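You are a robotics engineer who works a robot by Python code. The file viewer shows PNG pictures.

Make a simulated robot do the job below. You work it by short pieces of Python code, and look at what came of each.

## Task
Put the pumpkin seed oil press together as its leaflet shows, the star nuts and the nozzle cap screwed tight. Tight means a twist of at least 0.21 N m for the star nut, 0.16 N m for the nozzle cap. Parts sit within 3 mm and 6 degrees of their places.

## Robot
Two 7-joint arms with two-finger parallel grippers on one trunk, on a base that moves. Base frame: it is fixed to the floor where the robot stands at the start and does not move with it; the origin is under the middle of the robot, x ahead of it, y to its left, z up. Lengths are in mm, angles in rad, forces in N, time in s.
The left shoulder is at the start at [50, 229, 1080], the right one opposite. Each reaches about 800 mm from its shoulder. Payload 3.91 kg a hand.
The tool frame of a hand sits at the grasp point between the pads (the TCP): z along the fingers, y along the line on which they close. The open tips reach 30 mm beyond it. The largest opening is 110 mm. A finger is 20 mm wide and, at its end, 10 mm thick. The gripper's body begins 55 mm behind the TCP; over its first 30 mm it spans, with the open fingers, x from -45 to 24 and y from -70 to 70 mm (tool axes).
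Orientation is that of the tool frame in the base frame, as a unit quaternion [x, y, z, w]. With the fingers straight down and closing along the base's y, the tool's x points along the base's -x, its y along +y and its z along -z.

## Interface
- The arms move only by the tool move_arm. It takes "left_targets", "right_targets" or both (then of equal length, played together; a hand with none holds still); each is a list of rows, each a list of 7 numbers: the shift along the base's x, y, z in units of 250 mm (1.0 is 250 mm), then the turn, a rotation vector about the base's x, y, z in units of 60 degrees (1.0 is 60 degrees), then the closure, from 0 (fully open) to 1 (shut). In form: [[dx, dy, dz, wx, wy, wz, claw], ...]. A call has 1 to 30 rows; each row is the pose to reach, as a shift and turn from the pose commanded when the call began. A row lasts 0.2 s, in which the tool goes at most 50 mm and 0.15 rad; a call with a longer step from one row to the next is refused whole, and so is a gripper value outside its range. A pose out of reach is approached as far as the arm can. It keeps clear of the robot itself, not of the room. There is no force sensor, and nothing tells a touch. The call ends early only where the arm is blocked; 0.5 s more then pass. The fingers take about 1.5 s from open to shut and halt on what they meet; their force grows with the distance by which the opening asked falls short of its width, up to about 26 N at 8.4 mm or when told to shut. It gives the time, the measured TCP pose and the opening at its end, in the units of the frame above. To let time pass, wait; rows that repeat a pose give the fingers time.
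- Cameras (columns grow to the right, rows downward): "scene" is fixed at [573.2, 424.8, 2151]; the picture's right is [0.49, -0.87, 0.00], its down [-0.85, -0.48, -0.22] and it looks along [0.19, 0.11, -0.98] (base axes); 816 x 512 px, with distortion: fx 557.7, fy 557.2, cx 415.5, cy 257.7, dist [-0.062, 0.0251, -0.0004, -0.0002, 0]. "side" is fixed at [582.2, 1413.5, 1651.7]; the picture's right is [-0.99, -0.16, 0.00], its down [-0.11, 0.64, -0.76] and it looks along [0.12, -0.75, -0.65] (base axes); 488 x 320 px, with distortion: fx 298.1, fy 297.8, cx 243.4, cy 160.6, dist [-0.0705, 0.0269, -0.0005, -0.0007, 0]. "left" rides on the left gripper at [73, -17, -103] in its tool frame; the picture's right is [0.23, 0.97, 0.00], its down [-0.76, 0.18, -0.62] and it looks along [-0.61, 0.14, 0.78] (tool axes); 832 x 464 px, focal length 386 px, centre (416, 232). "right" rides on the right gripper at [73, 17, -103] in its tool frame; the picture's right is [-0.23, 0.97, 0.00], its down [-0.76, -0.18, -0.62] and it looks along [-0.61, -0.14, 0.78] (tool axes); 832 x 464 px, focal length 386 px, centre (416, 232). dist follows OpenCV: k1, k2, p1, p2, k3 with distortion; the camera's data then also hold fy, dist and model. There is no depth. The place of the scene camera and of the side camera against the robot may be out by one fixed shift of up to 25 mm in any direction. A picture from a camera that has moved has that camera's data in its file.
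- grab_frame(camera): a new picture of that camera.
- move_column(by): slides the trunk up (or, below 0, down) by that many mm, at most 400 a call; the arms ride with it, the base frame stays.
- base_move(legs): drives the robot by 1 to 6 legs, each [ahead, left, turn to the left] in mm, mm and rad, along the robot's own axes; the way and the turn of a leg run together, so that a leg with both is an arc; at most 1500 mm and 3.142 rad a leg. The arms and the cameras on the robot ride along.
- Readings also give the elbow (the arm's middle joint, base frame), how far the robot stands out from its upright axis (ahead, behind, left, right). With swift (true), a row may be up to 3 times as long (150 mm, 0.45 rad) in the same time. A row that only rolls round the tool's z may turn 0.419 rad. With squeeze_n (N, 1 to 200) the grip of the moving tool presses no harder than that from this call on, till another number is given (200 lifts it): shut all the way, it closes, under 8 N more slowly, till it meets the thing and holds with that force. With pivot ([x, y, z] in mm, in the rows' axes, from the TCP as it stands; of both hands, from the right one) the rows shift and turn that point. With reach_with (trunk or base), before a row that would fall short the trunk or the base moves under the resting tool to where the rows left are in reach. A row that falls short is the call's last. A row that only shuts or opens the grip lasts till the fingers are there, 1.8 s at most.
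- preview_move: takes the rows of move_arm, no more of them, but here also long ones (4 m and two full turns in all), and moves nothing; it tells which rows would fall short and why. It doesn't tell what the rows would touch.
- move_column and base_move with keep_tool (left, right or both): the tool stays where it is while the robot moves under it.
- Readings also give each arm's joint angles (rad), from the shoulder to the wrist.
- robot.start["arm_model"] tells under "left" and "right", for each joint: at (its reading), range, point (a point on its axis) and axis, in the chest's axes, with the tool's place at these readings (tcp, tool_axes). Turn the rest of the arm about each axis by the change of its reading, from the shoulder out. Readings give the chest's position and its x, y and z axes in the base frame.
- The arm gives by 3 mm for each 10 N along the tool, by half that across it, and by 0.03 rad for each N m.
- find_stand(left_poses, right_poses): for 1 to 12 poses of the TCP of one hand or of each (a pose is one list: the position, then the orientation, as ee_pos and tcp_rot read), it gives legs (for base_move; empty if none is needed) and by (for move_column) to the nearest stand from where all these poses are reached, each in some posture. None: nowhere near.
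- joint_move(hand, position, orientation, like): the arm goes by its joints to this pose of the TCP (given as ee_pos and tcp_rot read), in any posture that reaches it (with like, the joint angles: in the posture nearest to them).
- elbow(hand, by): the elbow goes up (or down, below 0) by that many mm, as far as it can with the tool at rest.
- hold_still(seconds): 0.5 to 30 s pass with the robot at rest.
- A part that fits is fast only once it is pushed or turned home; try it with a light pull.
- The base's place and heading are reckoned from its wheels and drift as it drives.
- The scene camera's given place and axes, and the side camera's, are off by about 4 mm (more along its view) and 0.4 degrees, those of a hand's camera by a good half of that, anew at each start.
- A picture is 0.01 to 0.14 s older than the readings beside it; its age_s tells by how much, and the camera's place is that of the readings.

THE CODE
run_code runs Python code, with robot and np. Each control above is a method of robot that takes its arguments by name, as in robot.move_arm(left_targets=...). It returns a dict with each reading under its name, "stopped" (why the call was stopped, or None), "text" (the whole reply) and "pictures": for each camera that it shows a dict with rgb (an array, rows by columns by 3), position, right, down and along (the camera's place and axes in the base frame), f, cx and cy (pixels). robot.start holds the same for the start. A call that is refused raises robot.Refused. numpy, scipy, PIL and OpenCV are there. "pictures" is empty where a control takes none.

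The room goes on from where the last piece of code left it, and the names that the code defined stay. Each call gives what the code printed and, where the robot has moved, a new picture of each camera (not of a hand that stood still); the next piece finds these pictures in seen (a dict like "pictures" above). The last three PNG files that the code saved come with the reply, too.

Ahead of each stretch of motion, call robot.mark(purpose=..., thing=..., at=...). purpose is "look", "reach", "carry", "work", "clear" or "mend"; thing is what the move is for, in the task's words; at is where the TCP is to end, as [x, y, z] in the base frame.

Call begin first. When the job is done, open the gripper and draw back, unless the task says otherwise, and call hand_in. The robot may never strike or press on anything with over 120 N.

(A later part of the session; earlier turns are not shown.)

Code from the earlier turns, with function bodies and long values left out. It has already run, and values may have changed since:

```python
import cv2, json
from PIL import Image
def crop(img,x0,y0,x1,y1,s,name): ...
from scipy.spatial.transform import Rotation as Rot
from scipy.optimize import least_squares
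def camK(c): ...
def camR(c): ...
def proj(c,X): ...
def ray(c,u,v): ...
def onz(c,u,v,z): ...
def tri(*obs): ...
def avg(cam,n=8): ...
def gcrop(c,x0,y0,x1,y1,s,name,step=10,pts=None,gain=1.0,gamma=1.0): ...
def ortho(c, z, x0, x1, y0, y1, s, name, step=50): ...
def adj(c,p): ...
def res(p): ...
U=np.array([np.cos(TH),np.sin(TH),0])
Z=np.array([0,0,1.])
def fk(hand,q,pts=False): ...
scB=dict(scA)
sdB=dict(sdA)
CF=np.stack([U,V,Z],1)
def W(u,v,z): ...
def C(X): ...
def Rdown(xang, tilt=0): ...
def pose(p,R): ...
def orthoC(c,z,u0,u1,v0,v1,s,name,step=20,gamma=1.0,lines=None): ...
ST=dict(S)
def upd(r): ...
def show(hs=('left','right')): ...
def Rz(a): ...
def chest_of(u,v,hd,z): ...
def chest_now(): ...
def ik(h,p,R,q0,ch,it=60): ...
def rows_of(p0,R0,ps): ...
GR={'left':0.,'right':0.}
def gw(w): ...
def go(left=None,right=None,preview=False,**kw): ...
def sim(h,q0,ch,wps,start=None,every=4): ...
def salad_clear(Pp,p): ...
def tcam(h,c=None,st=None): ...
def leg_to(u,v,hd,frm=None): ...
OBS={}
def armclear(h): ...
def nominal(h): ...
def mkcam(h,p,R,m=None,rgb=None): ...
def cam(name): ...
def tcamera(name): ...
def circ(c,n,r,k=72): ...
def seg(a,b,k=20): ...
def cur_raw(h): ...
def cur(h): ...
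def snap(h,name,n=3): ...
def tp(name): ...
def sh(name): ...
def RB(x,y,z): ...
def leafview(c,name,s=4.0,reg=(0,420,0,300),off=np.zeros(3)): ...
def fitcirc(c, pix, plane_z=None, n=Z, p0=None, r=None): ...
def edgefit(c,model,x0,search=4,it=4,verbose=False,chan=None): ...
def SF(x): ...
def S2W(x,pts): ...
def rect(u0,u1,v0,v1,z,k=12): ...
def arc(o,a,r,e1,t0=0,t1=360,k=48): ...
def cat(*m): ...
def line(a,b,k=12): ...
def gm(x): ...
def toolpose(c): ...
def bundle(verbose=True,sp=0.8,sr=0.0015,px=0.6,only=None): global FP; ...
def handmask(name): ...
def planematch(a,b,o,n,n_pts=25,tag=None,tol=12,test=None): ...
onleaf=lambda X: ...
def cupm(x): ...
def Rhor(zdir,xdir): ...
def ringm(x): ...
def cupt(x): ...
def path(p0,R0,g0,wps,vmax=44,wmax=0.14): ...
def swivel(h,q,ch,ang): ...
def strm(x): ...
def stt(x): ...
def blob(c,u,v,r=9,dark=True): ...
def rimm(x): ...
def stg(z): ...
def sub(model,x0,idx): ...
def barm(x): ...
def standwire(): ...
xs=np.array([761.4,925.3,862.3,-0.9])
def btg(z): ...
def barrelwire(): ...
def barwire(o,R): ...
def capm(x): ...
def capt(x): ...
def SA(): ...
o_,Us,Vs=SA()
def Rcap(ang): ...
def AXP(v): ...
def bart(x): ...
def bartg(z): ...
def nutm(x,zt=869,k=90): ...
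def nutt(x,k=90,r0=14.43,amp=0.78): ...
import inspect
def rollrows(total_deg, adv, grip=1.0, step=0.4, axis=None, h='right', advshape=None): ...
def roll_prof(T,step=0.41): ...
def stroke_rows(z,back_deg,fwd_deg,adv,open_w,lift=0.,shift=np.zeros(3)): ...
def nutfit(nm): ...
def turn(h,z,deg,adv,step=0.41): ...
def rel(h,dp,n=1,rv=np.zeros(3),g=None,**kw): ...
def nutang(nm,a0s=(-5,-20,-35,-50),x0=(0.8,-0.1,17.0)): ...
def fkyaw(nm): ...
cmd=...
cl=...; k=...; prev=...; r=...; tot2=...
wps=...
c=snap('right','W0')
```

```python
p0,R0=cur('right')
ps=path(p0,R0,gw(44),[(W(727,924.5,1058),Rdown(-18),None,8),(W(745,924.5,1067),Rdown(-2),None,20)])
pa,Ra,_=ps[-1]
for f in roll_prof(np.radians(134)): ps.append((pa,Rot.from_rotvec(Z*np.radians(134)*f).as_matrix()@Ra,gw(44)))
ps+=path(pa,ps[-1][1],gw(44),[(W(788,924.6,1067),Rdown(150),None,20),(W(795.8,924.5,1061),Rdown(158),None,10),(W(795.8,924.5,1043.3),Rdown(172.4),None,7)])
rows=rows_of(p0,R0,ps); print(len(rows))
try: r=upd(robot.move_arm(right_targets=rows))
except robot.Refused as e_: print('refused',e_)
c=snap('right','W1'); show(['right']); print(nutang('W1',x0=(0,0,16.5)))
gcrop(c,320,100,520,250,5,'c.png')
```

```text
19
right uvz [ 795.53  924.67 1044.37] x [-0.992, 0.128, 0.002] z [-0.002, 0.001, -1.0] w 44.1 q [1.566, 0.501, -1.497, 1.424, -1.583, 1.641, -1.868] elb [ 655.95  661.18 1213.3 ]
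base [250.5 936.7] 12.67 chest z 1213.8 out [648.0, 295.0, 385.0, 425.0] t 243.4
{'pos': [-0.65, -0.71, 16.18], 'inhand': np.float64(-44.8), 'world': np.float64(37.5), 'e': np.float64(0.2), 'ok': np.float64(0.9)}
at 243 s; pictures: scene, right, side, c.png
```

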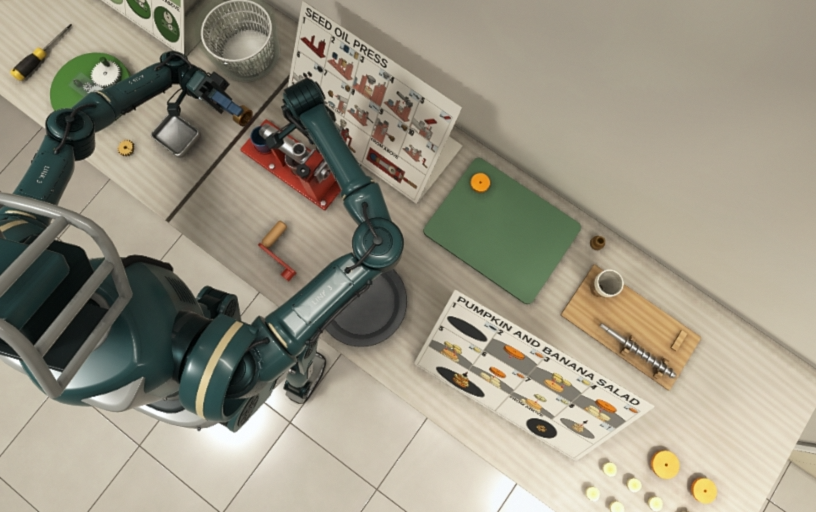

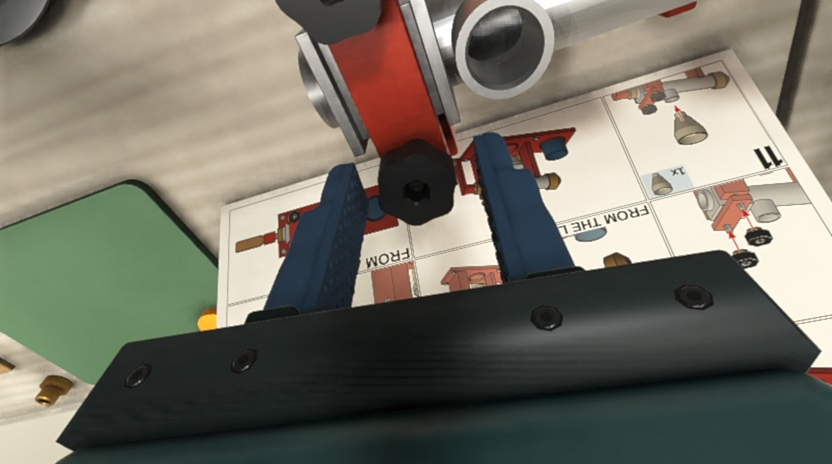

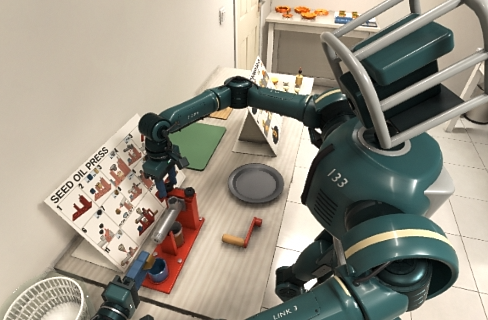

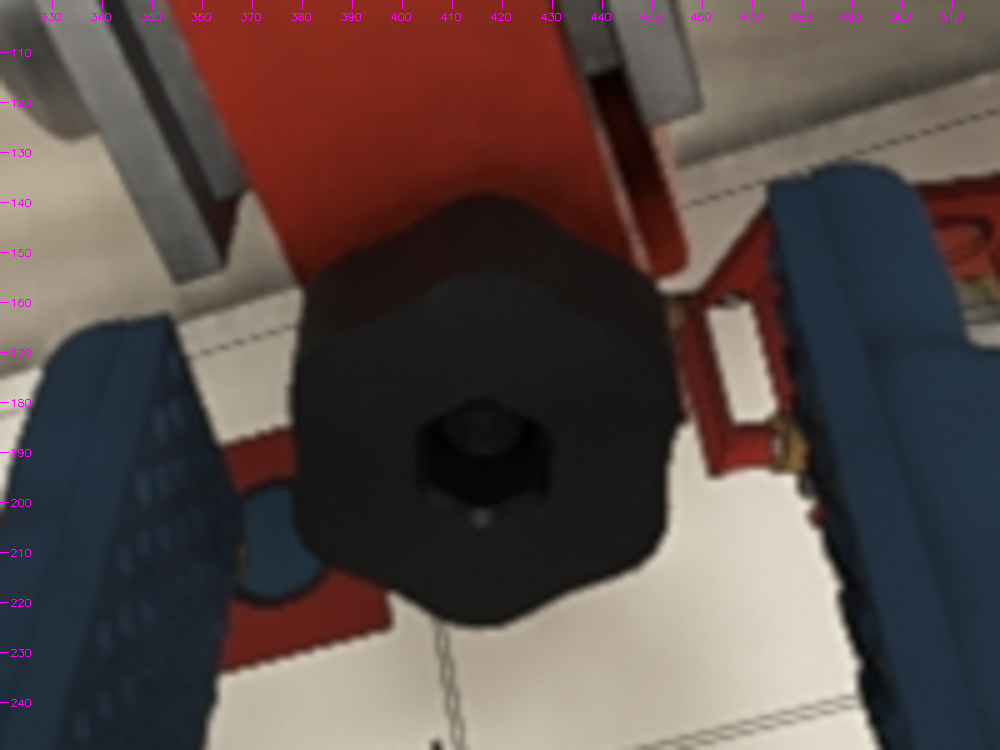

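```python
robot.mark(purpose='work',thing='star nut',at=[float(x) for x in W(796,924.4,1043.5)])
p0,R0=cur('right'); d=R0@np.array([-0.4,-0.5,0.5])
rows=[[float(x) for x in np.r_[d/250,0,0,0,gw(36)]],[float(x) for x in np.r_[d/250,0,0,0,1]]]
for f in roll_prof(np.radians(48),0.3): rows.append([float(x) for x in np.r_[(d-Z*0.15*f)/250,-Z*0.8*f,1]])
r=upd(robot.move_arm(right_targets=rows)); GR['right']=1; tot=48; k=2; prev=37.5; step=48
while True:
    c=snap('right',f'W{k}'); cl=snap('left',f'W{k}l'); na=nutang(f'W{k}',x0=(0,0,16)); y=fkyaw(f'W{k}')[0]
    w_=na['world']; moved=(prev-w_+6)%60-6; prev=w_
    print(tot,ST['right_width'],na,'yawlag',round((y-(172.6-tot)+180)%360-180,2),'nut moved',round(moved,1)); k+=1
    if r.get('stopped') or moved<step-25 or tot>=255: break
    step=42; r=turn('right',-Z,step,0.13,0.3); tot+=step
show(['right'])
gcrop(cl,330,0,440,120,8,'b.png',gamma=0.7)
gcrop(c,340,110,500,250,6,'c.png')
```

```text
48 27.0 {'pos': [-0.25, -0.21, 16.95], 'inhand': np.float64(-45.6), 'world': np.float64(50.2), 'e': np.float64(0.23), 'ok': np.float64(0.72)} yawlag 0.07 nut moved 47.3
90 27.0 {'pos': [0.11, -0.03, 16.38], 'inhand': np.float64(-44.9), 'world': np.float64(7.9), 'e': np.float64(0.02), 'ok': np.float64(0.77)} yawlag 0.39 nut moved 42.3
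132 27.0 {'pos': [-0.35, -0.08, 16.62], 'inhand': np.float64(-46.3), 'world': np.float64(27.1), 'e': np.float64(0.18), 'ok': np.float64(0.96)} yawlag 0.23 nut moved 40.8
174 27.1 {'pos': [-0.95, 0.06, 15.64], 'inhand': np.float64(-13.0), 'world': np.float64(11.7), 'e': np.float64(0.23), 'ok': np.float64(0.97)} yawlag 0.14 nut moved 15.4
right uvz [ 796.48  924.02 1043.35] x [1.0, -0.022, 0.002] z [0.002, -0.0, -1.0] w 27.1 q [1.562, 0.501, -1.492, 1.424, -1.592, 1.642, 1.166] elb [ 654.36  661.9  1210.2 ]
base [250.5 936.7] 12.67 chest z 1213.5 out [648.0, 295.0, 386.0, 425.0] t 248.7
at 249 s; pictures: scene, right, side, b.png, c.png
```

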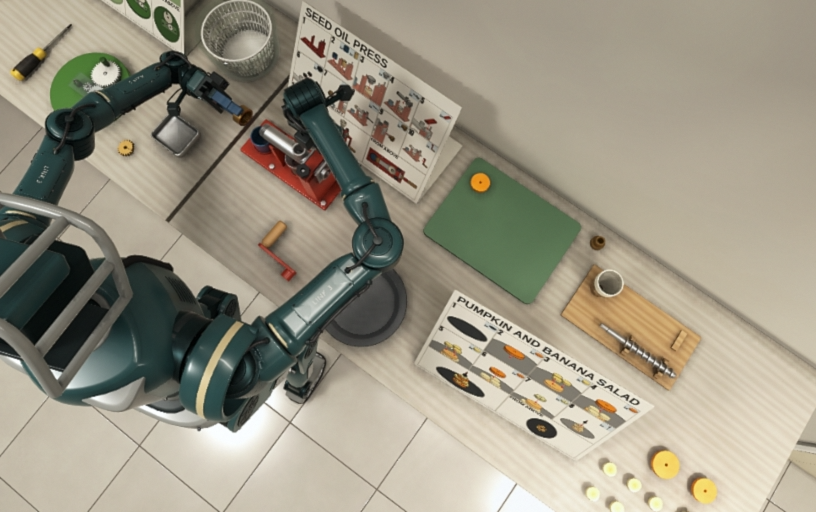

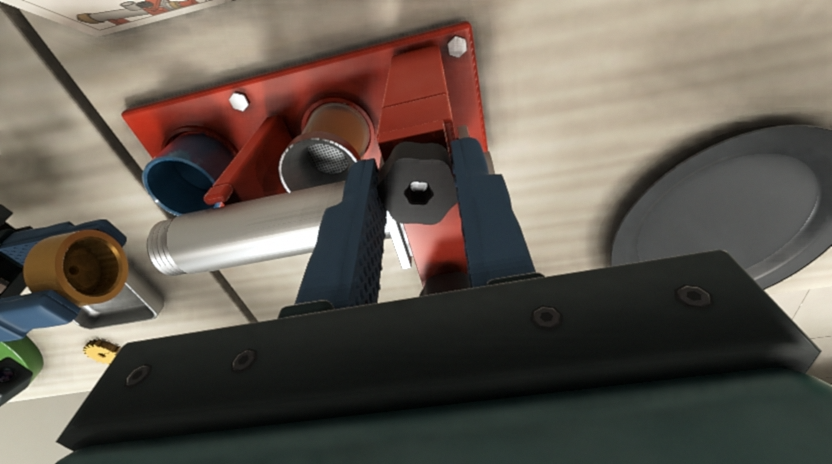

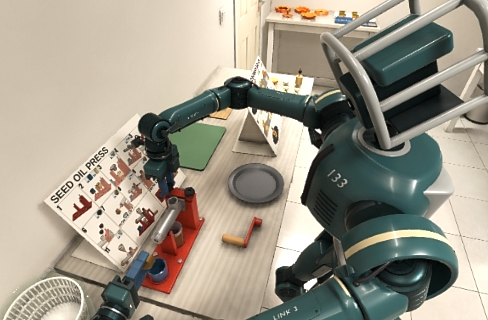

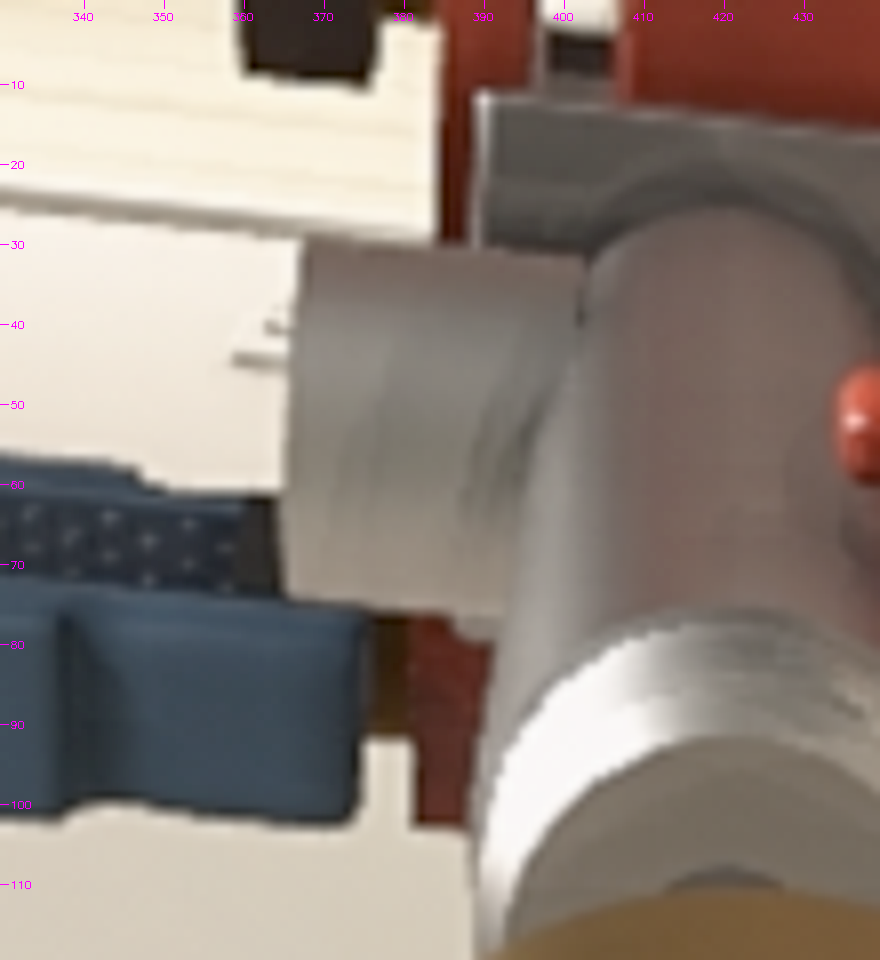

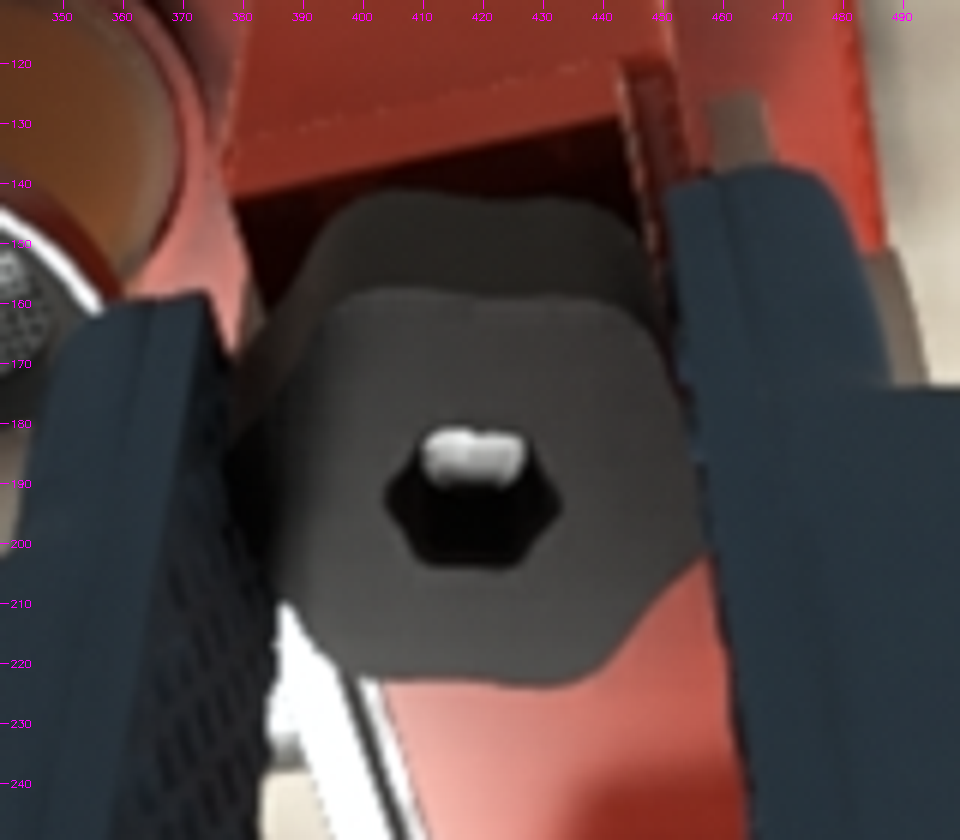

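```python
gcrop(OBS['W5'],0,190,220,330,6,'a.png',gamma=0.8)
gcrop(OBS['W0'],90,220,260,360,6,'b.png',gamma=0.8)
gcrop(OBS['W5l'],350,60,500,250,6,'c.png',gamma=0.8)
```

```text
at 249 s; pictures: a.png, b.png, c.png
```

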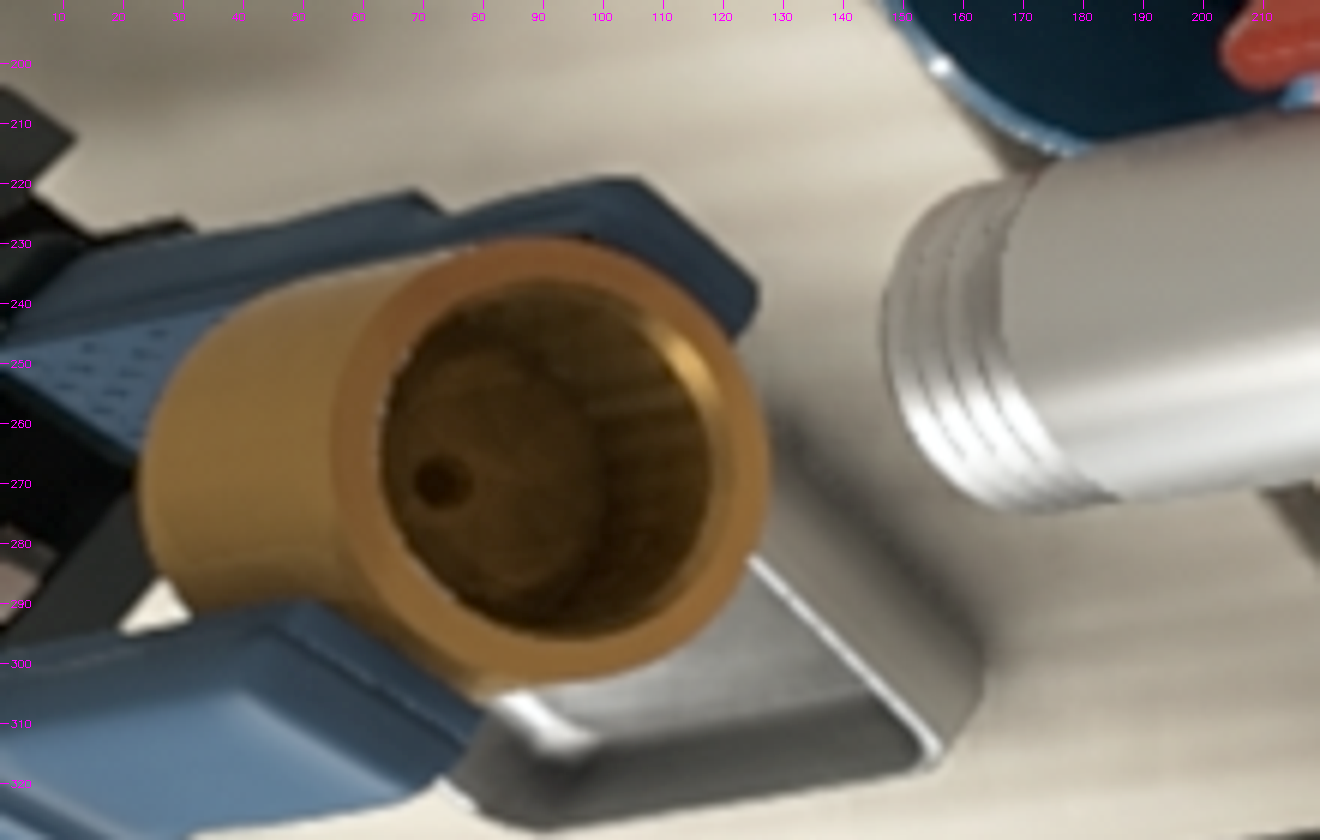

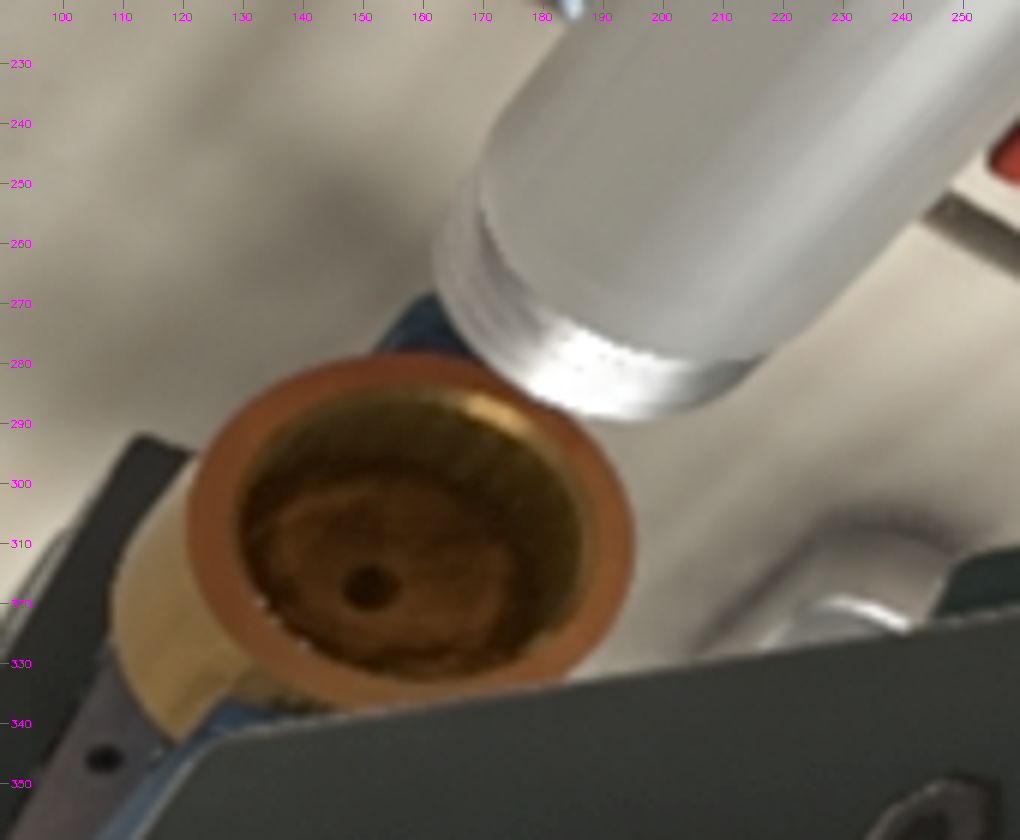

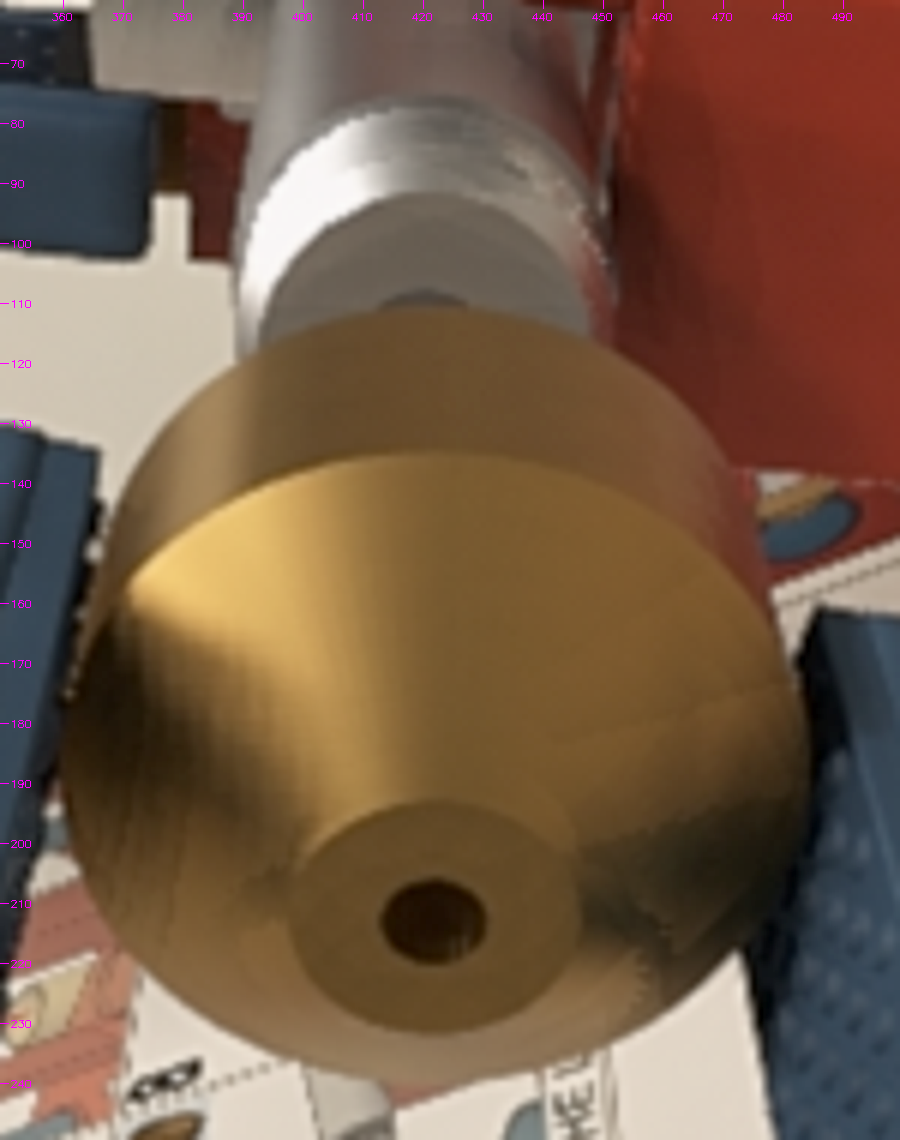

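```python
def sil(c,o,a,r,s0,s1,k=20,sides=(1,-1)):
    """silhouette lines of a cylinder (point o, axis a) as seen from camera c"""
    a=a/np.linalg.norm(a); d=c['position']-o; d=d-a*(a@d); D=np.linalg.norm(d); d/=D; e=np.cross(a,d); cs=r/D
    return cat(*[line(o+a*s0+r*(cs*d+s*np.sqrt(1-cs*cs)*e),o+a*s1+r*(cs*d+s*np.sqrt(1-cs*cs)*e),k) for s in sides])
def multifit(items,x0,search=4,it=4,prior=None):
    """items: list of (camera, model(x,c)); joint edge fit"""
    x=np.array(x0,float); imgs=[cv2.GaussianBlur(c['rgb'].astype(np.float32),(0,0),0.7) for c,_ in items]
    for k in range(it):
        TG=[]
        for (c,m),img in zip(items,imgs):
            Pm,T=m(x,c); uv=proj(c,Pm); t=proj(c,Pm+0.1*T)-uv; t/=np.linalg.norm(t,axis=1)[:,None]; n=np.stack([-t[:,1],t[:,0]],1)
            s=np.arange(-search,search+.01,0.25); g=(uv[:,None]+s[None,:,None]*n[:,None]).astype(np.float32)
            a=cv2.remap(img,(g+0.5*n[:,None])[...,0].astype(np.float32),(g+0.5*n[:,None])[...,1].astype(np.float32),cv2.INTER_CUBIC)
            b=cv2.remap(img,(g-0.5*n[:,None])[...,0].astype(np.float32),(g-0.5*n[:,None])[...,1].astype(np.float32),cv2.INTER_CUBIC)
            m_=np.linalg.norm(a-b,axis=2)*np.exp(-0.5*(s/search)**2); j=m_.argmax(1); ok=(m_.max(1)>3)&(j>0)&(j<len(s)-1)
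            TG.append((uv+s[j][:,None]*n,n,ok))
        def f(x):
            r=[((proj(c,m(x,c)[0])-tg)*n).sum(1)[ok] for (c,m),(tg,n,ok) in zip(items,TG)]
            if prior is not None: r.append(prior(x))
            return np.concatenate(r)
        o=least_squares(f,x,loss='cauchy',f_scale=0.5); x=o.x; search=max(2,search*0.7)
    return x,round(float(np.median(np.abs(o.fun))),2),[round(float(t[2].mean()),2) for t in TG]
def SP(a,b,z): return o_+Us*a+Vs*b+Z*(z-xs[2])   # stand coords
def SC(X): d=X-o_; return np.array([d@Us,d@Vs,X[2]])
def toward(c,o): d=c['position']-o; return d
# barrel end: x=(a,b_end,z,r_barrel,r_thread)
def bend_r(x,c):
    o=SP(x[0],x[1],x[2]); return cat(sil(c,o,Vs,x[3],-40,-14,20),arc(o-Vs*12,Vs,x[3],toward(c,o),-60,60,24),arc(o-Vs*1.5,Vs,x[4],toward(c,o),-70,70,24))
def bend_l(x,c):
    o=SP(x[0],x[1],x[2]); return cat(sil(c,o,Vs,x[3],-50,-14,20),arc(o-Vs*12,Vs,x[3],toward(c,o),-50,50,24),arc(o,Vs,x[5],toward(c,o),-60,60,24))
def capo(x,c):
    o=SP(*x[:3]); return cat(arc(o,Vs,22,toward(c,o),90,270,40),arc(o,Vs,x[3],toward(c,o),-80,80,30))
for nm in ('W5','W0'):
    c=cam(nm); xb=multifit([(c,bend_r)],[0.8,151.3,979.5,16,15.5],prior=lambda x:np.array([(x[3]-16)*20,(x[4]-15.5)*5]))
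    xc=multifit([(c,capo)],[0,203,979.5,17.7],search=6); print(nm,xb,xc)
xb=multifit([(cam('W5'),bend_r),(cam('W0'),bend_r),(cam('U1'),bend_r)],[0.8,151.3,979.5,16,15.5]); print(xb)
xc=multifit([(cam('W5'),capo),(cam('W0'),capo),(cam('U1'),capo)],[0,203,979.5,17.7],search=6); print(xc)
cl=cam('W5l'); xl=multifit([(cl,bend_l)],[0.8,151.3,979.5,16,15.5,14],prior=lambda x:np.array([(x[3]-16)*20,(x[4]-15.5)*5,(x[1]-151.3)*3])); print(xl)
xt=edgefit(tcamera('W5l'),capt,[-0.3,0,32,0,0]); print(xt); p,R=tp('W5l'); print('cap by left',SC(p+R@xt[0][:3]),'tcp',SC(p),'axis',np.array([Us,Vs,Z])@R@Rot.from_rotvec([xt[0][3],xt[0][4],0]).as_matrix()[:,2])
c=cam('W5'); gcrop(c,0,190,220,330,6,'a.png',gamma=0.8,pts=np.vstack([proj(c,bend_r(xb[0],c)[0]),proj(c,capo(xc[0],c)[0])]))
gcrop(cl,350,40,500,160,6,'c.png',gamma=0.8,pts=proj(cl,bend_l(xl[0],cl)[0]))
```

```text
W5 (array([  1.39, 152.98, 978.15,  16.  ,  15.96]), 0.3, [0.93]) (array([ -1.05, 204.35, 979.55,  17.71]), 0.16, [1.0])
W0 (array([  2.22, 140.04, 988.9 ,  16.  ,  15.89]), 0.25, [0.97]) (array([ -1.12, 203.87, 979.31,  17.37]), 0.22, [1.0])
(array([  1.49, 149.97, 980.42,  16.92,  17.4 ]), 0.25, [0.94, 0.97, 0.92])
(array([ -0.97, 204.6 , 979.  ,  17.28]), 0.32, [1.0, 0.99, 0.96])
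(array([  1.07, 151.29, 980.85,  16.  ,  15.5 ,  13.17]), 0.46, [1.0])
(array([ 0.54, -0.06, 31.79,  0.  ,  0.02]), np.float64(0.22561044955005358), np.float64(0.9682539682539683))
cap by left [ -1.47 204.8  980.58] tcp [ -0.82 236.58 980.58] axis [-0.02 -1.   -0.  ]
at 249 s; pictures: a.png, c.png
```

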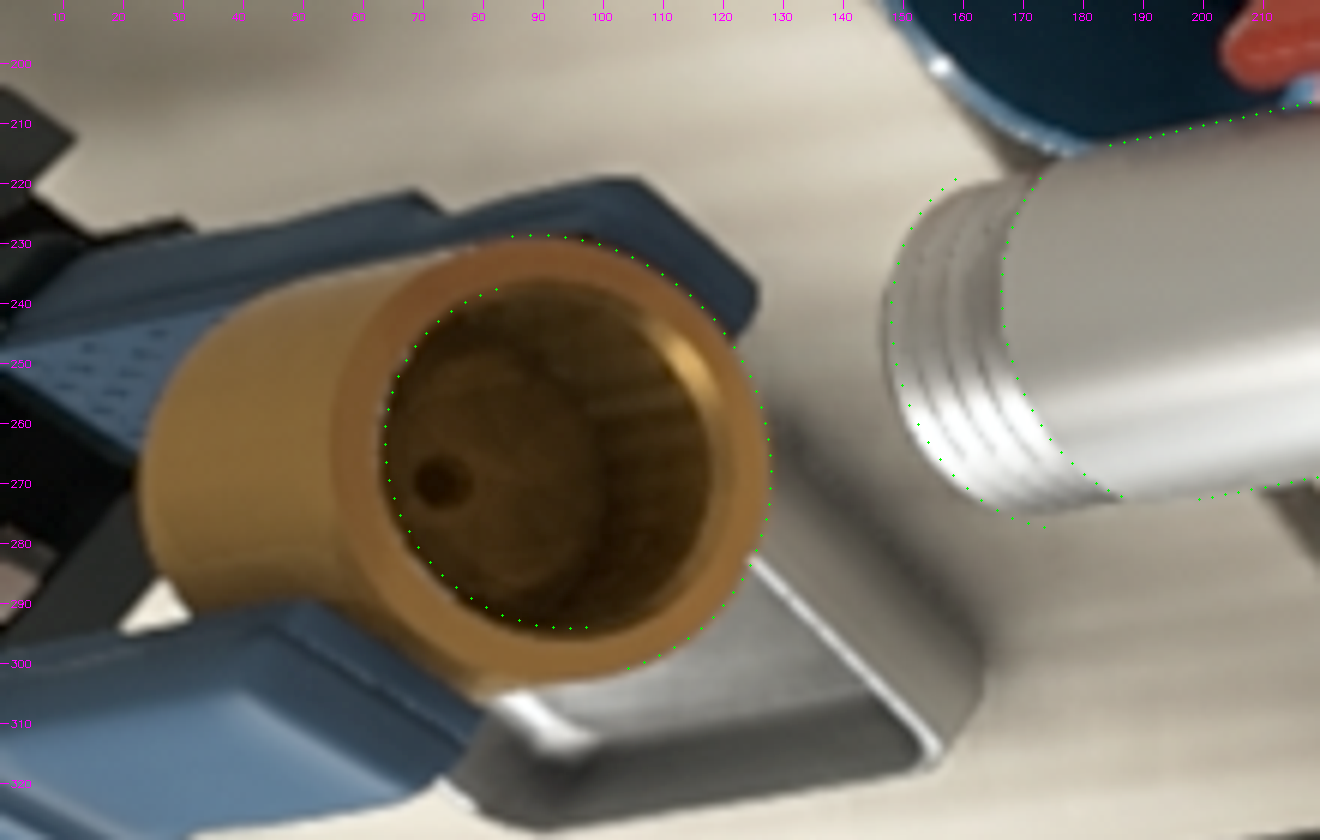

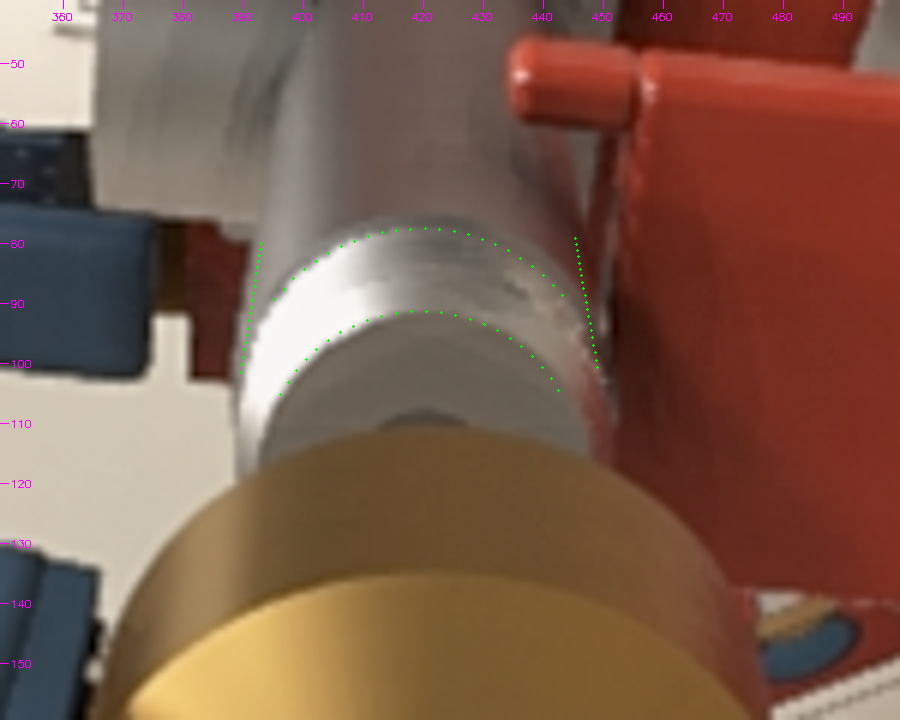

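```python
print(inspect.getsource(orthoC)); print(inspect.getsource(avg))
xb=multifit([(cam('W5'),bend_r)],[1.4,151.3,979.5,17,15.5],prior=lambda x:np.array([(x[3]-17)*20,(x[4]-15.8)*20,(x[2]-979.4)*10])); print(xb)
cl=cam('W5l'); xl=multifit([(cl,bend_l)],[1.4,151.3,980.5,17,15.5,14],prior=lambda x:np.array([(x[3]-17)*20,(x[4]-15.5)*5,(x[1]-151.3)*3])); print(xl)
# cup rim from the left picture
def rim(x,c): return arc(W(*x[:3]),Z,x[3],U,k=60)
print(multifit([(cam('W5l'),rim),(cam('W5'),rim)],[764,1088,915,27],search=12,it=6))
print(type(scB),[k for k in scB.keys()] if isinstance(scB,dict) else '')
im=avg('scene'); s=dict(scB); s['rgb']=im['rgb'] if isinstance(im,dict) else im
for nm,px,z in [('basket rim',(238,72),950),('basket rim',(208,50),950),('basket rim',(272,40),950),('basket foot',(240,62),858),('dish',(176,135),875),('dish c',(198,132),875)]:
    print(nm,C(onz(s,*px,z)))
gcrop(s,130,0,330,190,5,'a.png')
```

```text
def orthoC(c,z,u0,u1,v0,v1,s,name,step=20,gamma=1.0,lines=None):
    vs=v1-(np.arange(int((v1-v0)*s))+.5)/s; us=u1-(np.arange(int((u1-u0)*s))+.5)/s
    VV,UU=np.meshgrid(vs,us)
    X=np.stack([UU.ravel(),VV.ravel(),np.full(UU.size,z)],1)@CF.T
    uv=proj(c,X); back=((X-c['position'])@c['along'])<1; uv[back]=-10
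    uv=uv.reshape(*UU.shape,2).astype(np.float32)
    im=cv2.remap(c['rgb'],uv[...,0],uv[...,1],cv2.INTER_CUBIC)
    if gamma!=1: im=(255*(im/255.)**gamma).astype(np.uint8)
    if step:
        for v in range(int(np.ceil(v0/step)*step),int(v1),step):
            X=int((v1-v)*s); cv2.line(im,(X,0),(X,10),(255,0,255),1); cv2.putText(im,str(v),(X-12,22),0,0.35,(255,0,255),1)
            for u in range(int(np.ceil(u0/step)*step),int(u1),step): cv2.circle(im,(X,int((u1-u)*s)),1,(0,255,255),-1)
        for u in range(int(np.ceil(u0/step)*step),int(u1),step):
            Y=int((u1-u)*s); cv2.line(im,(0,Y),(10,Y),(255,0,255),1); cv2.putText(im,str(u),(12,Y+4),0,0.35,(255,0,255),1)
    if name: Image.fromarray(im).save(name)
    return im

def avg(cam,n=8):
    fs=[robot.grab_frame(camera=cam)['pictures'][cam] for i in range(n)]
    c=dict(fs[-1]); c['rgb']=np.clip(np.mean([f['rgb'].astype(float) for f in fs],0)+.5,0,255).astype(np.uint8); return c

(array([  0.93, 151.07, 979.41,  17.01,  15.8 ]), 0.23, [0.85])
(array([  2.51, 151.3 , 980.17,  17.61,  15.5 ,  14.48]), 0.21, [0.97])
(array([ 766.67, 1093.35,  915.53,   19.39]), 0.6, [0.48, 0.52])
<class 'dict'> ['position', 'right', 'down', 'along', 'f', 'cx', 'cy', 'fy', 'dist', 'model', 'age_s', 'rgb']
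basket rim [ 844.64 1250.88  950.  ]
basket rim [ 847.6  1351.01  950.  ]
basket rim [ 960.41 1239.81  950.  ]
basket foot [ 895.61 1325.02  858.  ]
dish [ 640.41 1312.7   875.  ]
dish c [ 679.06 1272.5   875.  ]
at 249 s; pictures: a.png
```

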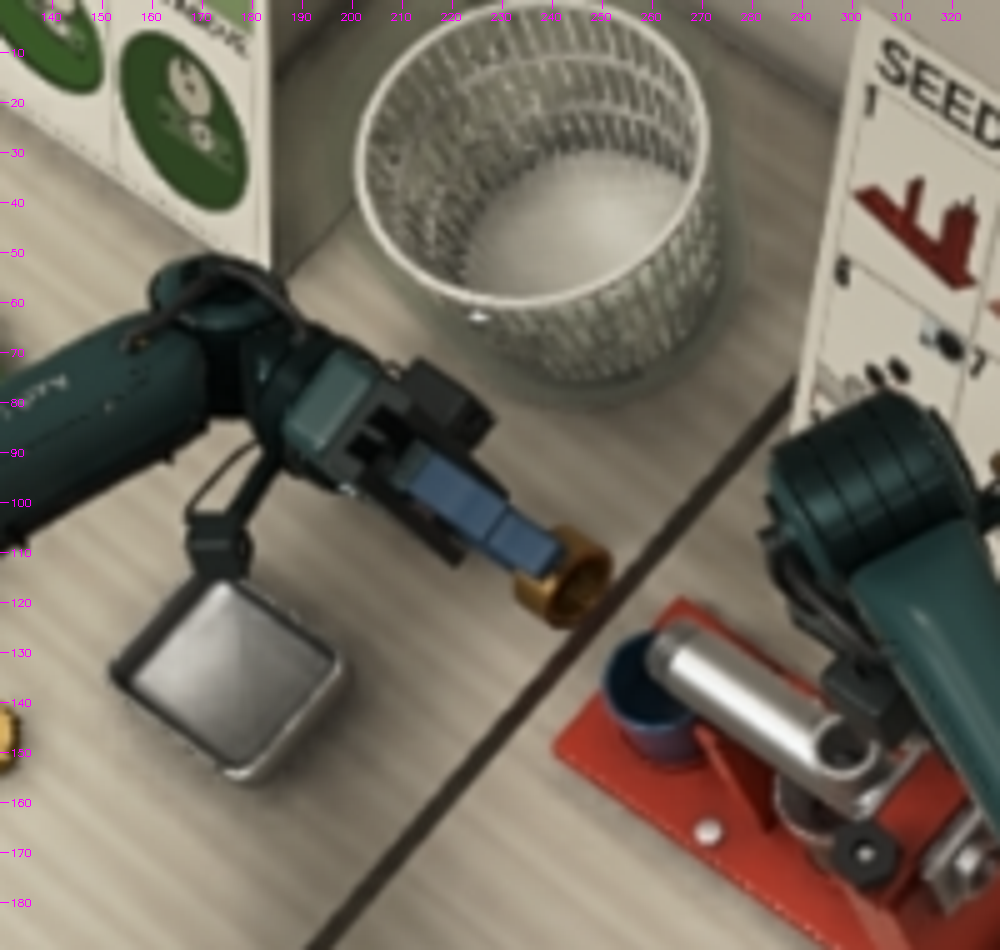

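```python
gcrop(OBS['V13'],0,280,260,440,4,'a.png',gamma=0.8)
gcrop(OBS['V12'],0,170,200,420,4,'b.png',gamma=0.8)
sd=dict(sdB); sd['rgb']=avg('side')['rgb']
gcrop(sd,0,230,160,320,7,'c.png')
```

```text
at 249 s; pictures: a.png, b.png, c.png
```

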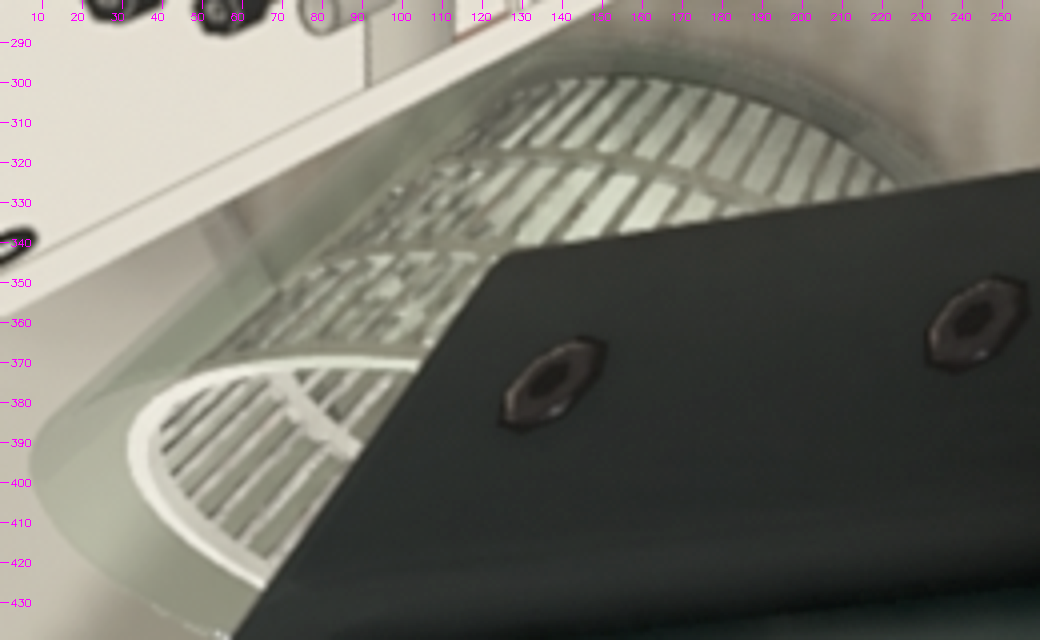

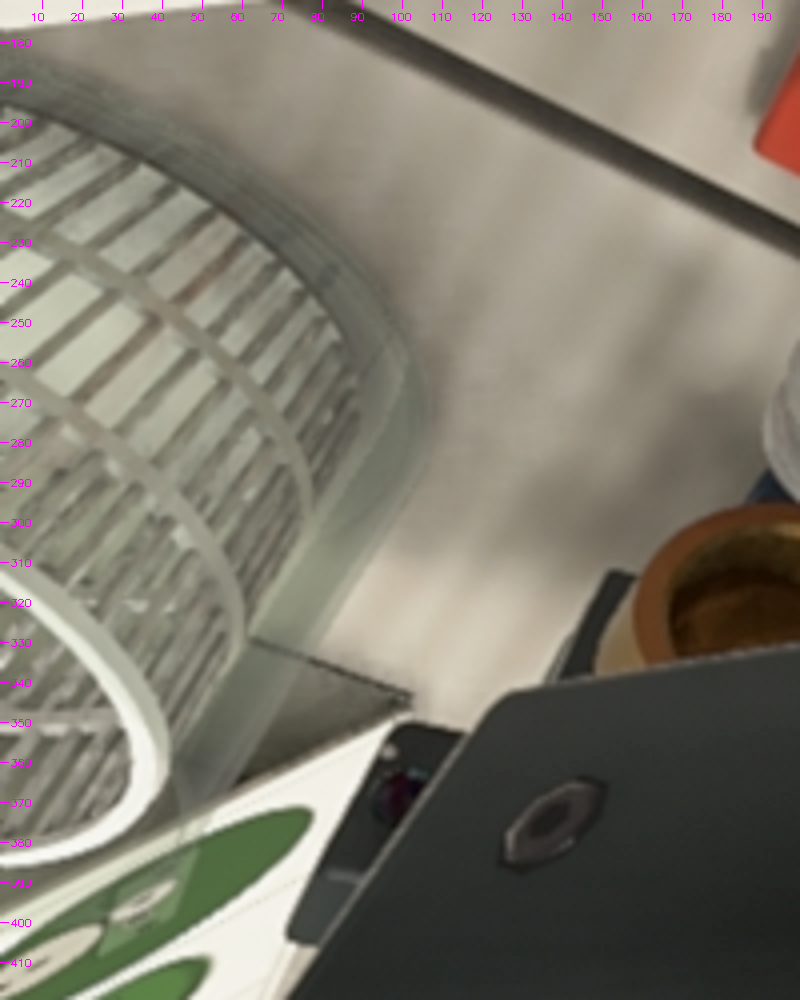

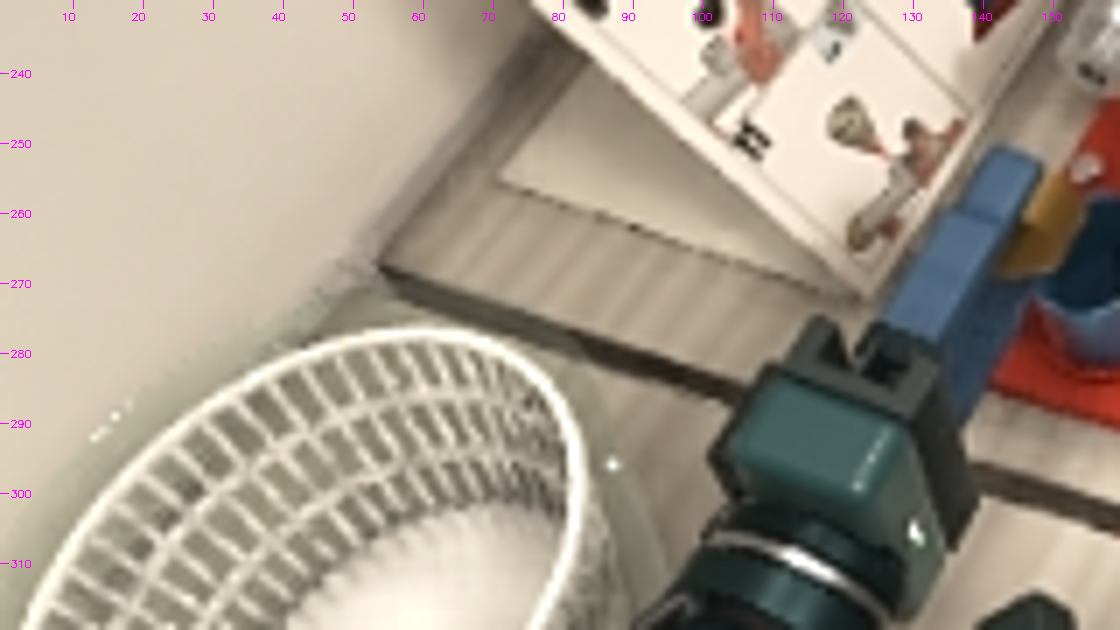

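```python
obs=[(s,[(202,33),(210,50),(232,60),(252,55),(270,33),(263,9),(215,8)]),(sd,[(3,320),(20,295),(40,282),(62,277),(78,285),(82,300),(77,318)]),(cam('V12'),[(0,315),(25,334),(37,360),(25,378),(0,384)]),(cam('V13'),[(100,370),(65,372),(35,390),(45,411),(65,426)])]
def res(x,obs):
    r=[]
    for c,P_ in obs:
        uv=proj(c,arc(W(*x[:3]),Z,x[3],U,k=720)[0])
        r+=[np.linalg.norm(uv-np.array(p),axis=1).min() for p in P_]
    return np.array(r)
o=least_squares(res,[925,1310,990,78],args=(obs,),diff_step=1e-3); print(o.x,np.round(o.fun,1))
BK=o.x
obs2=[(cam('V13'),[(7,395),(25,423),(55,438)]),(sd,[(14,290),(50,269),(87,296)]),(s,[(225,63)])]
o=least_squares(lambda y:res([BK[0],BK[1],y[0],y[1]],obs2),[BK[2]+10,BK[3]+10],diff_step=1e-3); print(o.x,np.round(o.fun,1))
# left camera housing in the scene picture, in tool coords
p,R=cur('left')
for px in [(167,103),(180,103),(168,112),(179,114),(173,116),(168,100)]:
    for z in (975,1005): print(px,z,np.round(R.T@(onz(s,*px,z)-p)),end='; ')
    print()
print(R.T@(onz(s,228,84,980)-p),R.T@(onz(s,214,72,980)-p))
```

```text
[ 943.1  1321.9   951.14   85.93] [5.5 4.1 1.9 1.4 5.3 5.3 2.6 2.5 1.8 1.4 0.7 2.7 3.1 3.2 2.4 0.8 3.1 1.6 0.8 2.8 2.2 2.4 0.2 0.2]
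[957.72 105.97] [0.2 1.4 0.9 1.9 0.5 0.3 0.1]
(167, 103) 975 [  89.   -7. -156.]; (167, 103) 1005 [  89.  -37. -134.]; 
(180, 103) 975 [  71.   -4. -131.]; (180, 103) 1005 [  71.  -34. -110.]; 
(168, 112) 975 [ 104.   -9. -138.]; (168, 112) 1005 [ 104.  -39. -117.]; 
(179, 114) 975 [  92.   -7. -113.]; (179, 114) 1005 [ 92. -37. -93.]; 
(173, 116) 975 [ 105.   -9. -121.]; (173, 116) 1005 [ 104.  -39. -101.]; 
(168, 100) 975 [  82.   -6. -159.]; (168, 100) 1005 [  82.  -36. -138.]; 
[-32.57   4.97 -69.1 ] [ -36.15    5.44 -117.18]
at 249 s; pictures: none, as the robot has not moved
```

```python
ims=[]
for nm in ('W5','U12','W1','W3'):
    c=cam(nm+'l') if nm+'l' in OBS else None
    if c is None: continue
    p,R=tp(nm); pts=[]
    for x in (73,90,105):
        for z in (-103,-125,-150): pts.append(p+R@np.array([x,17,z]))
    ims.append(gcrop(c,40,0,400,260,3,'a.png',pts=proj(c,np.array(pts)),gamma=0.6,step=20))
Image.fromarray(np.vstack(ims[:2])).save('a.png'); Image.fromarray(ims[-1]).save('b.png')
```

```text
at 249 s; pictures: a.png, b.png
```

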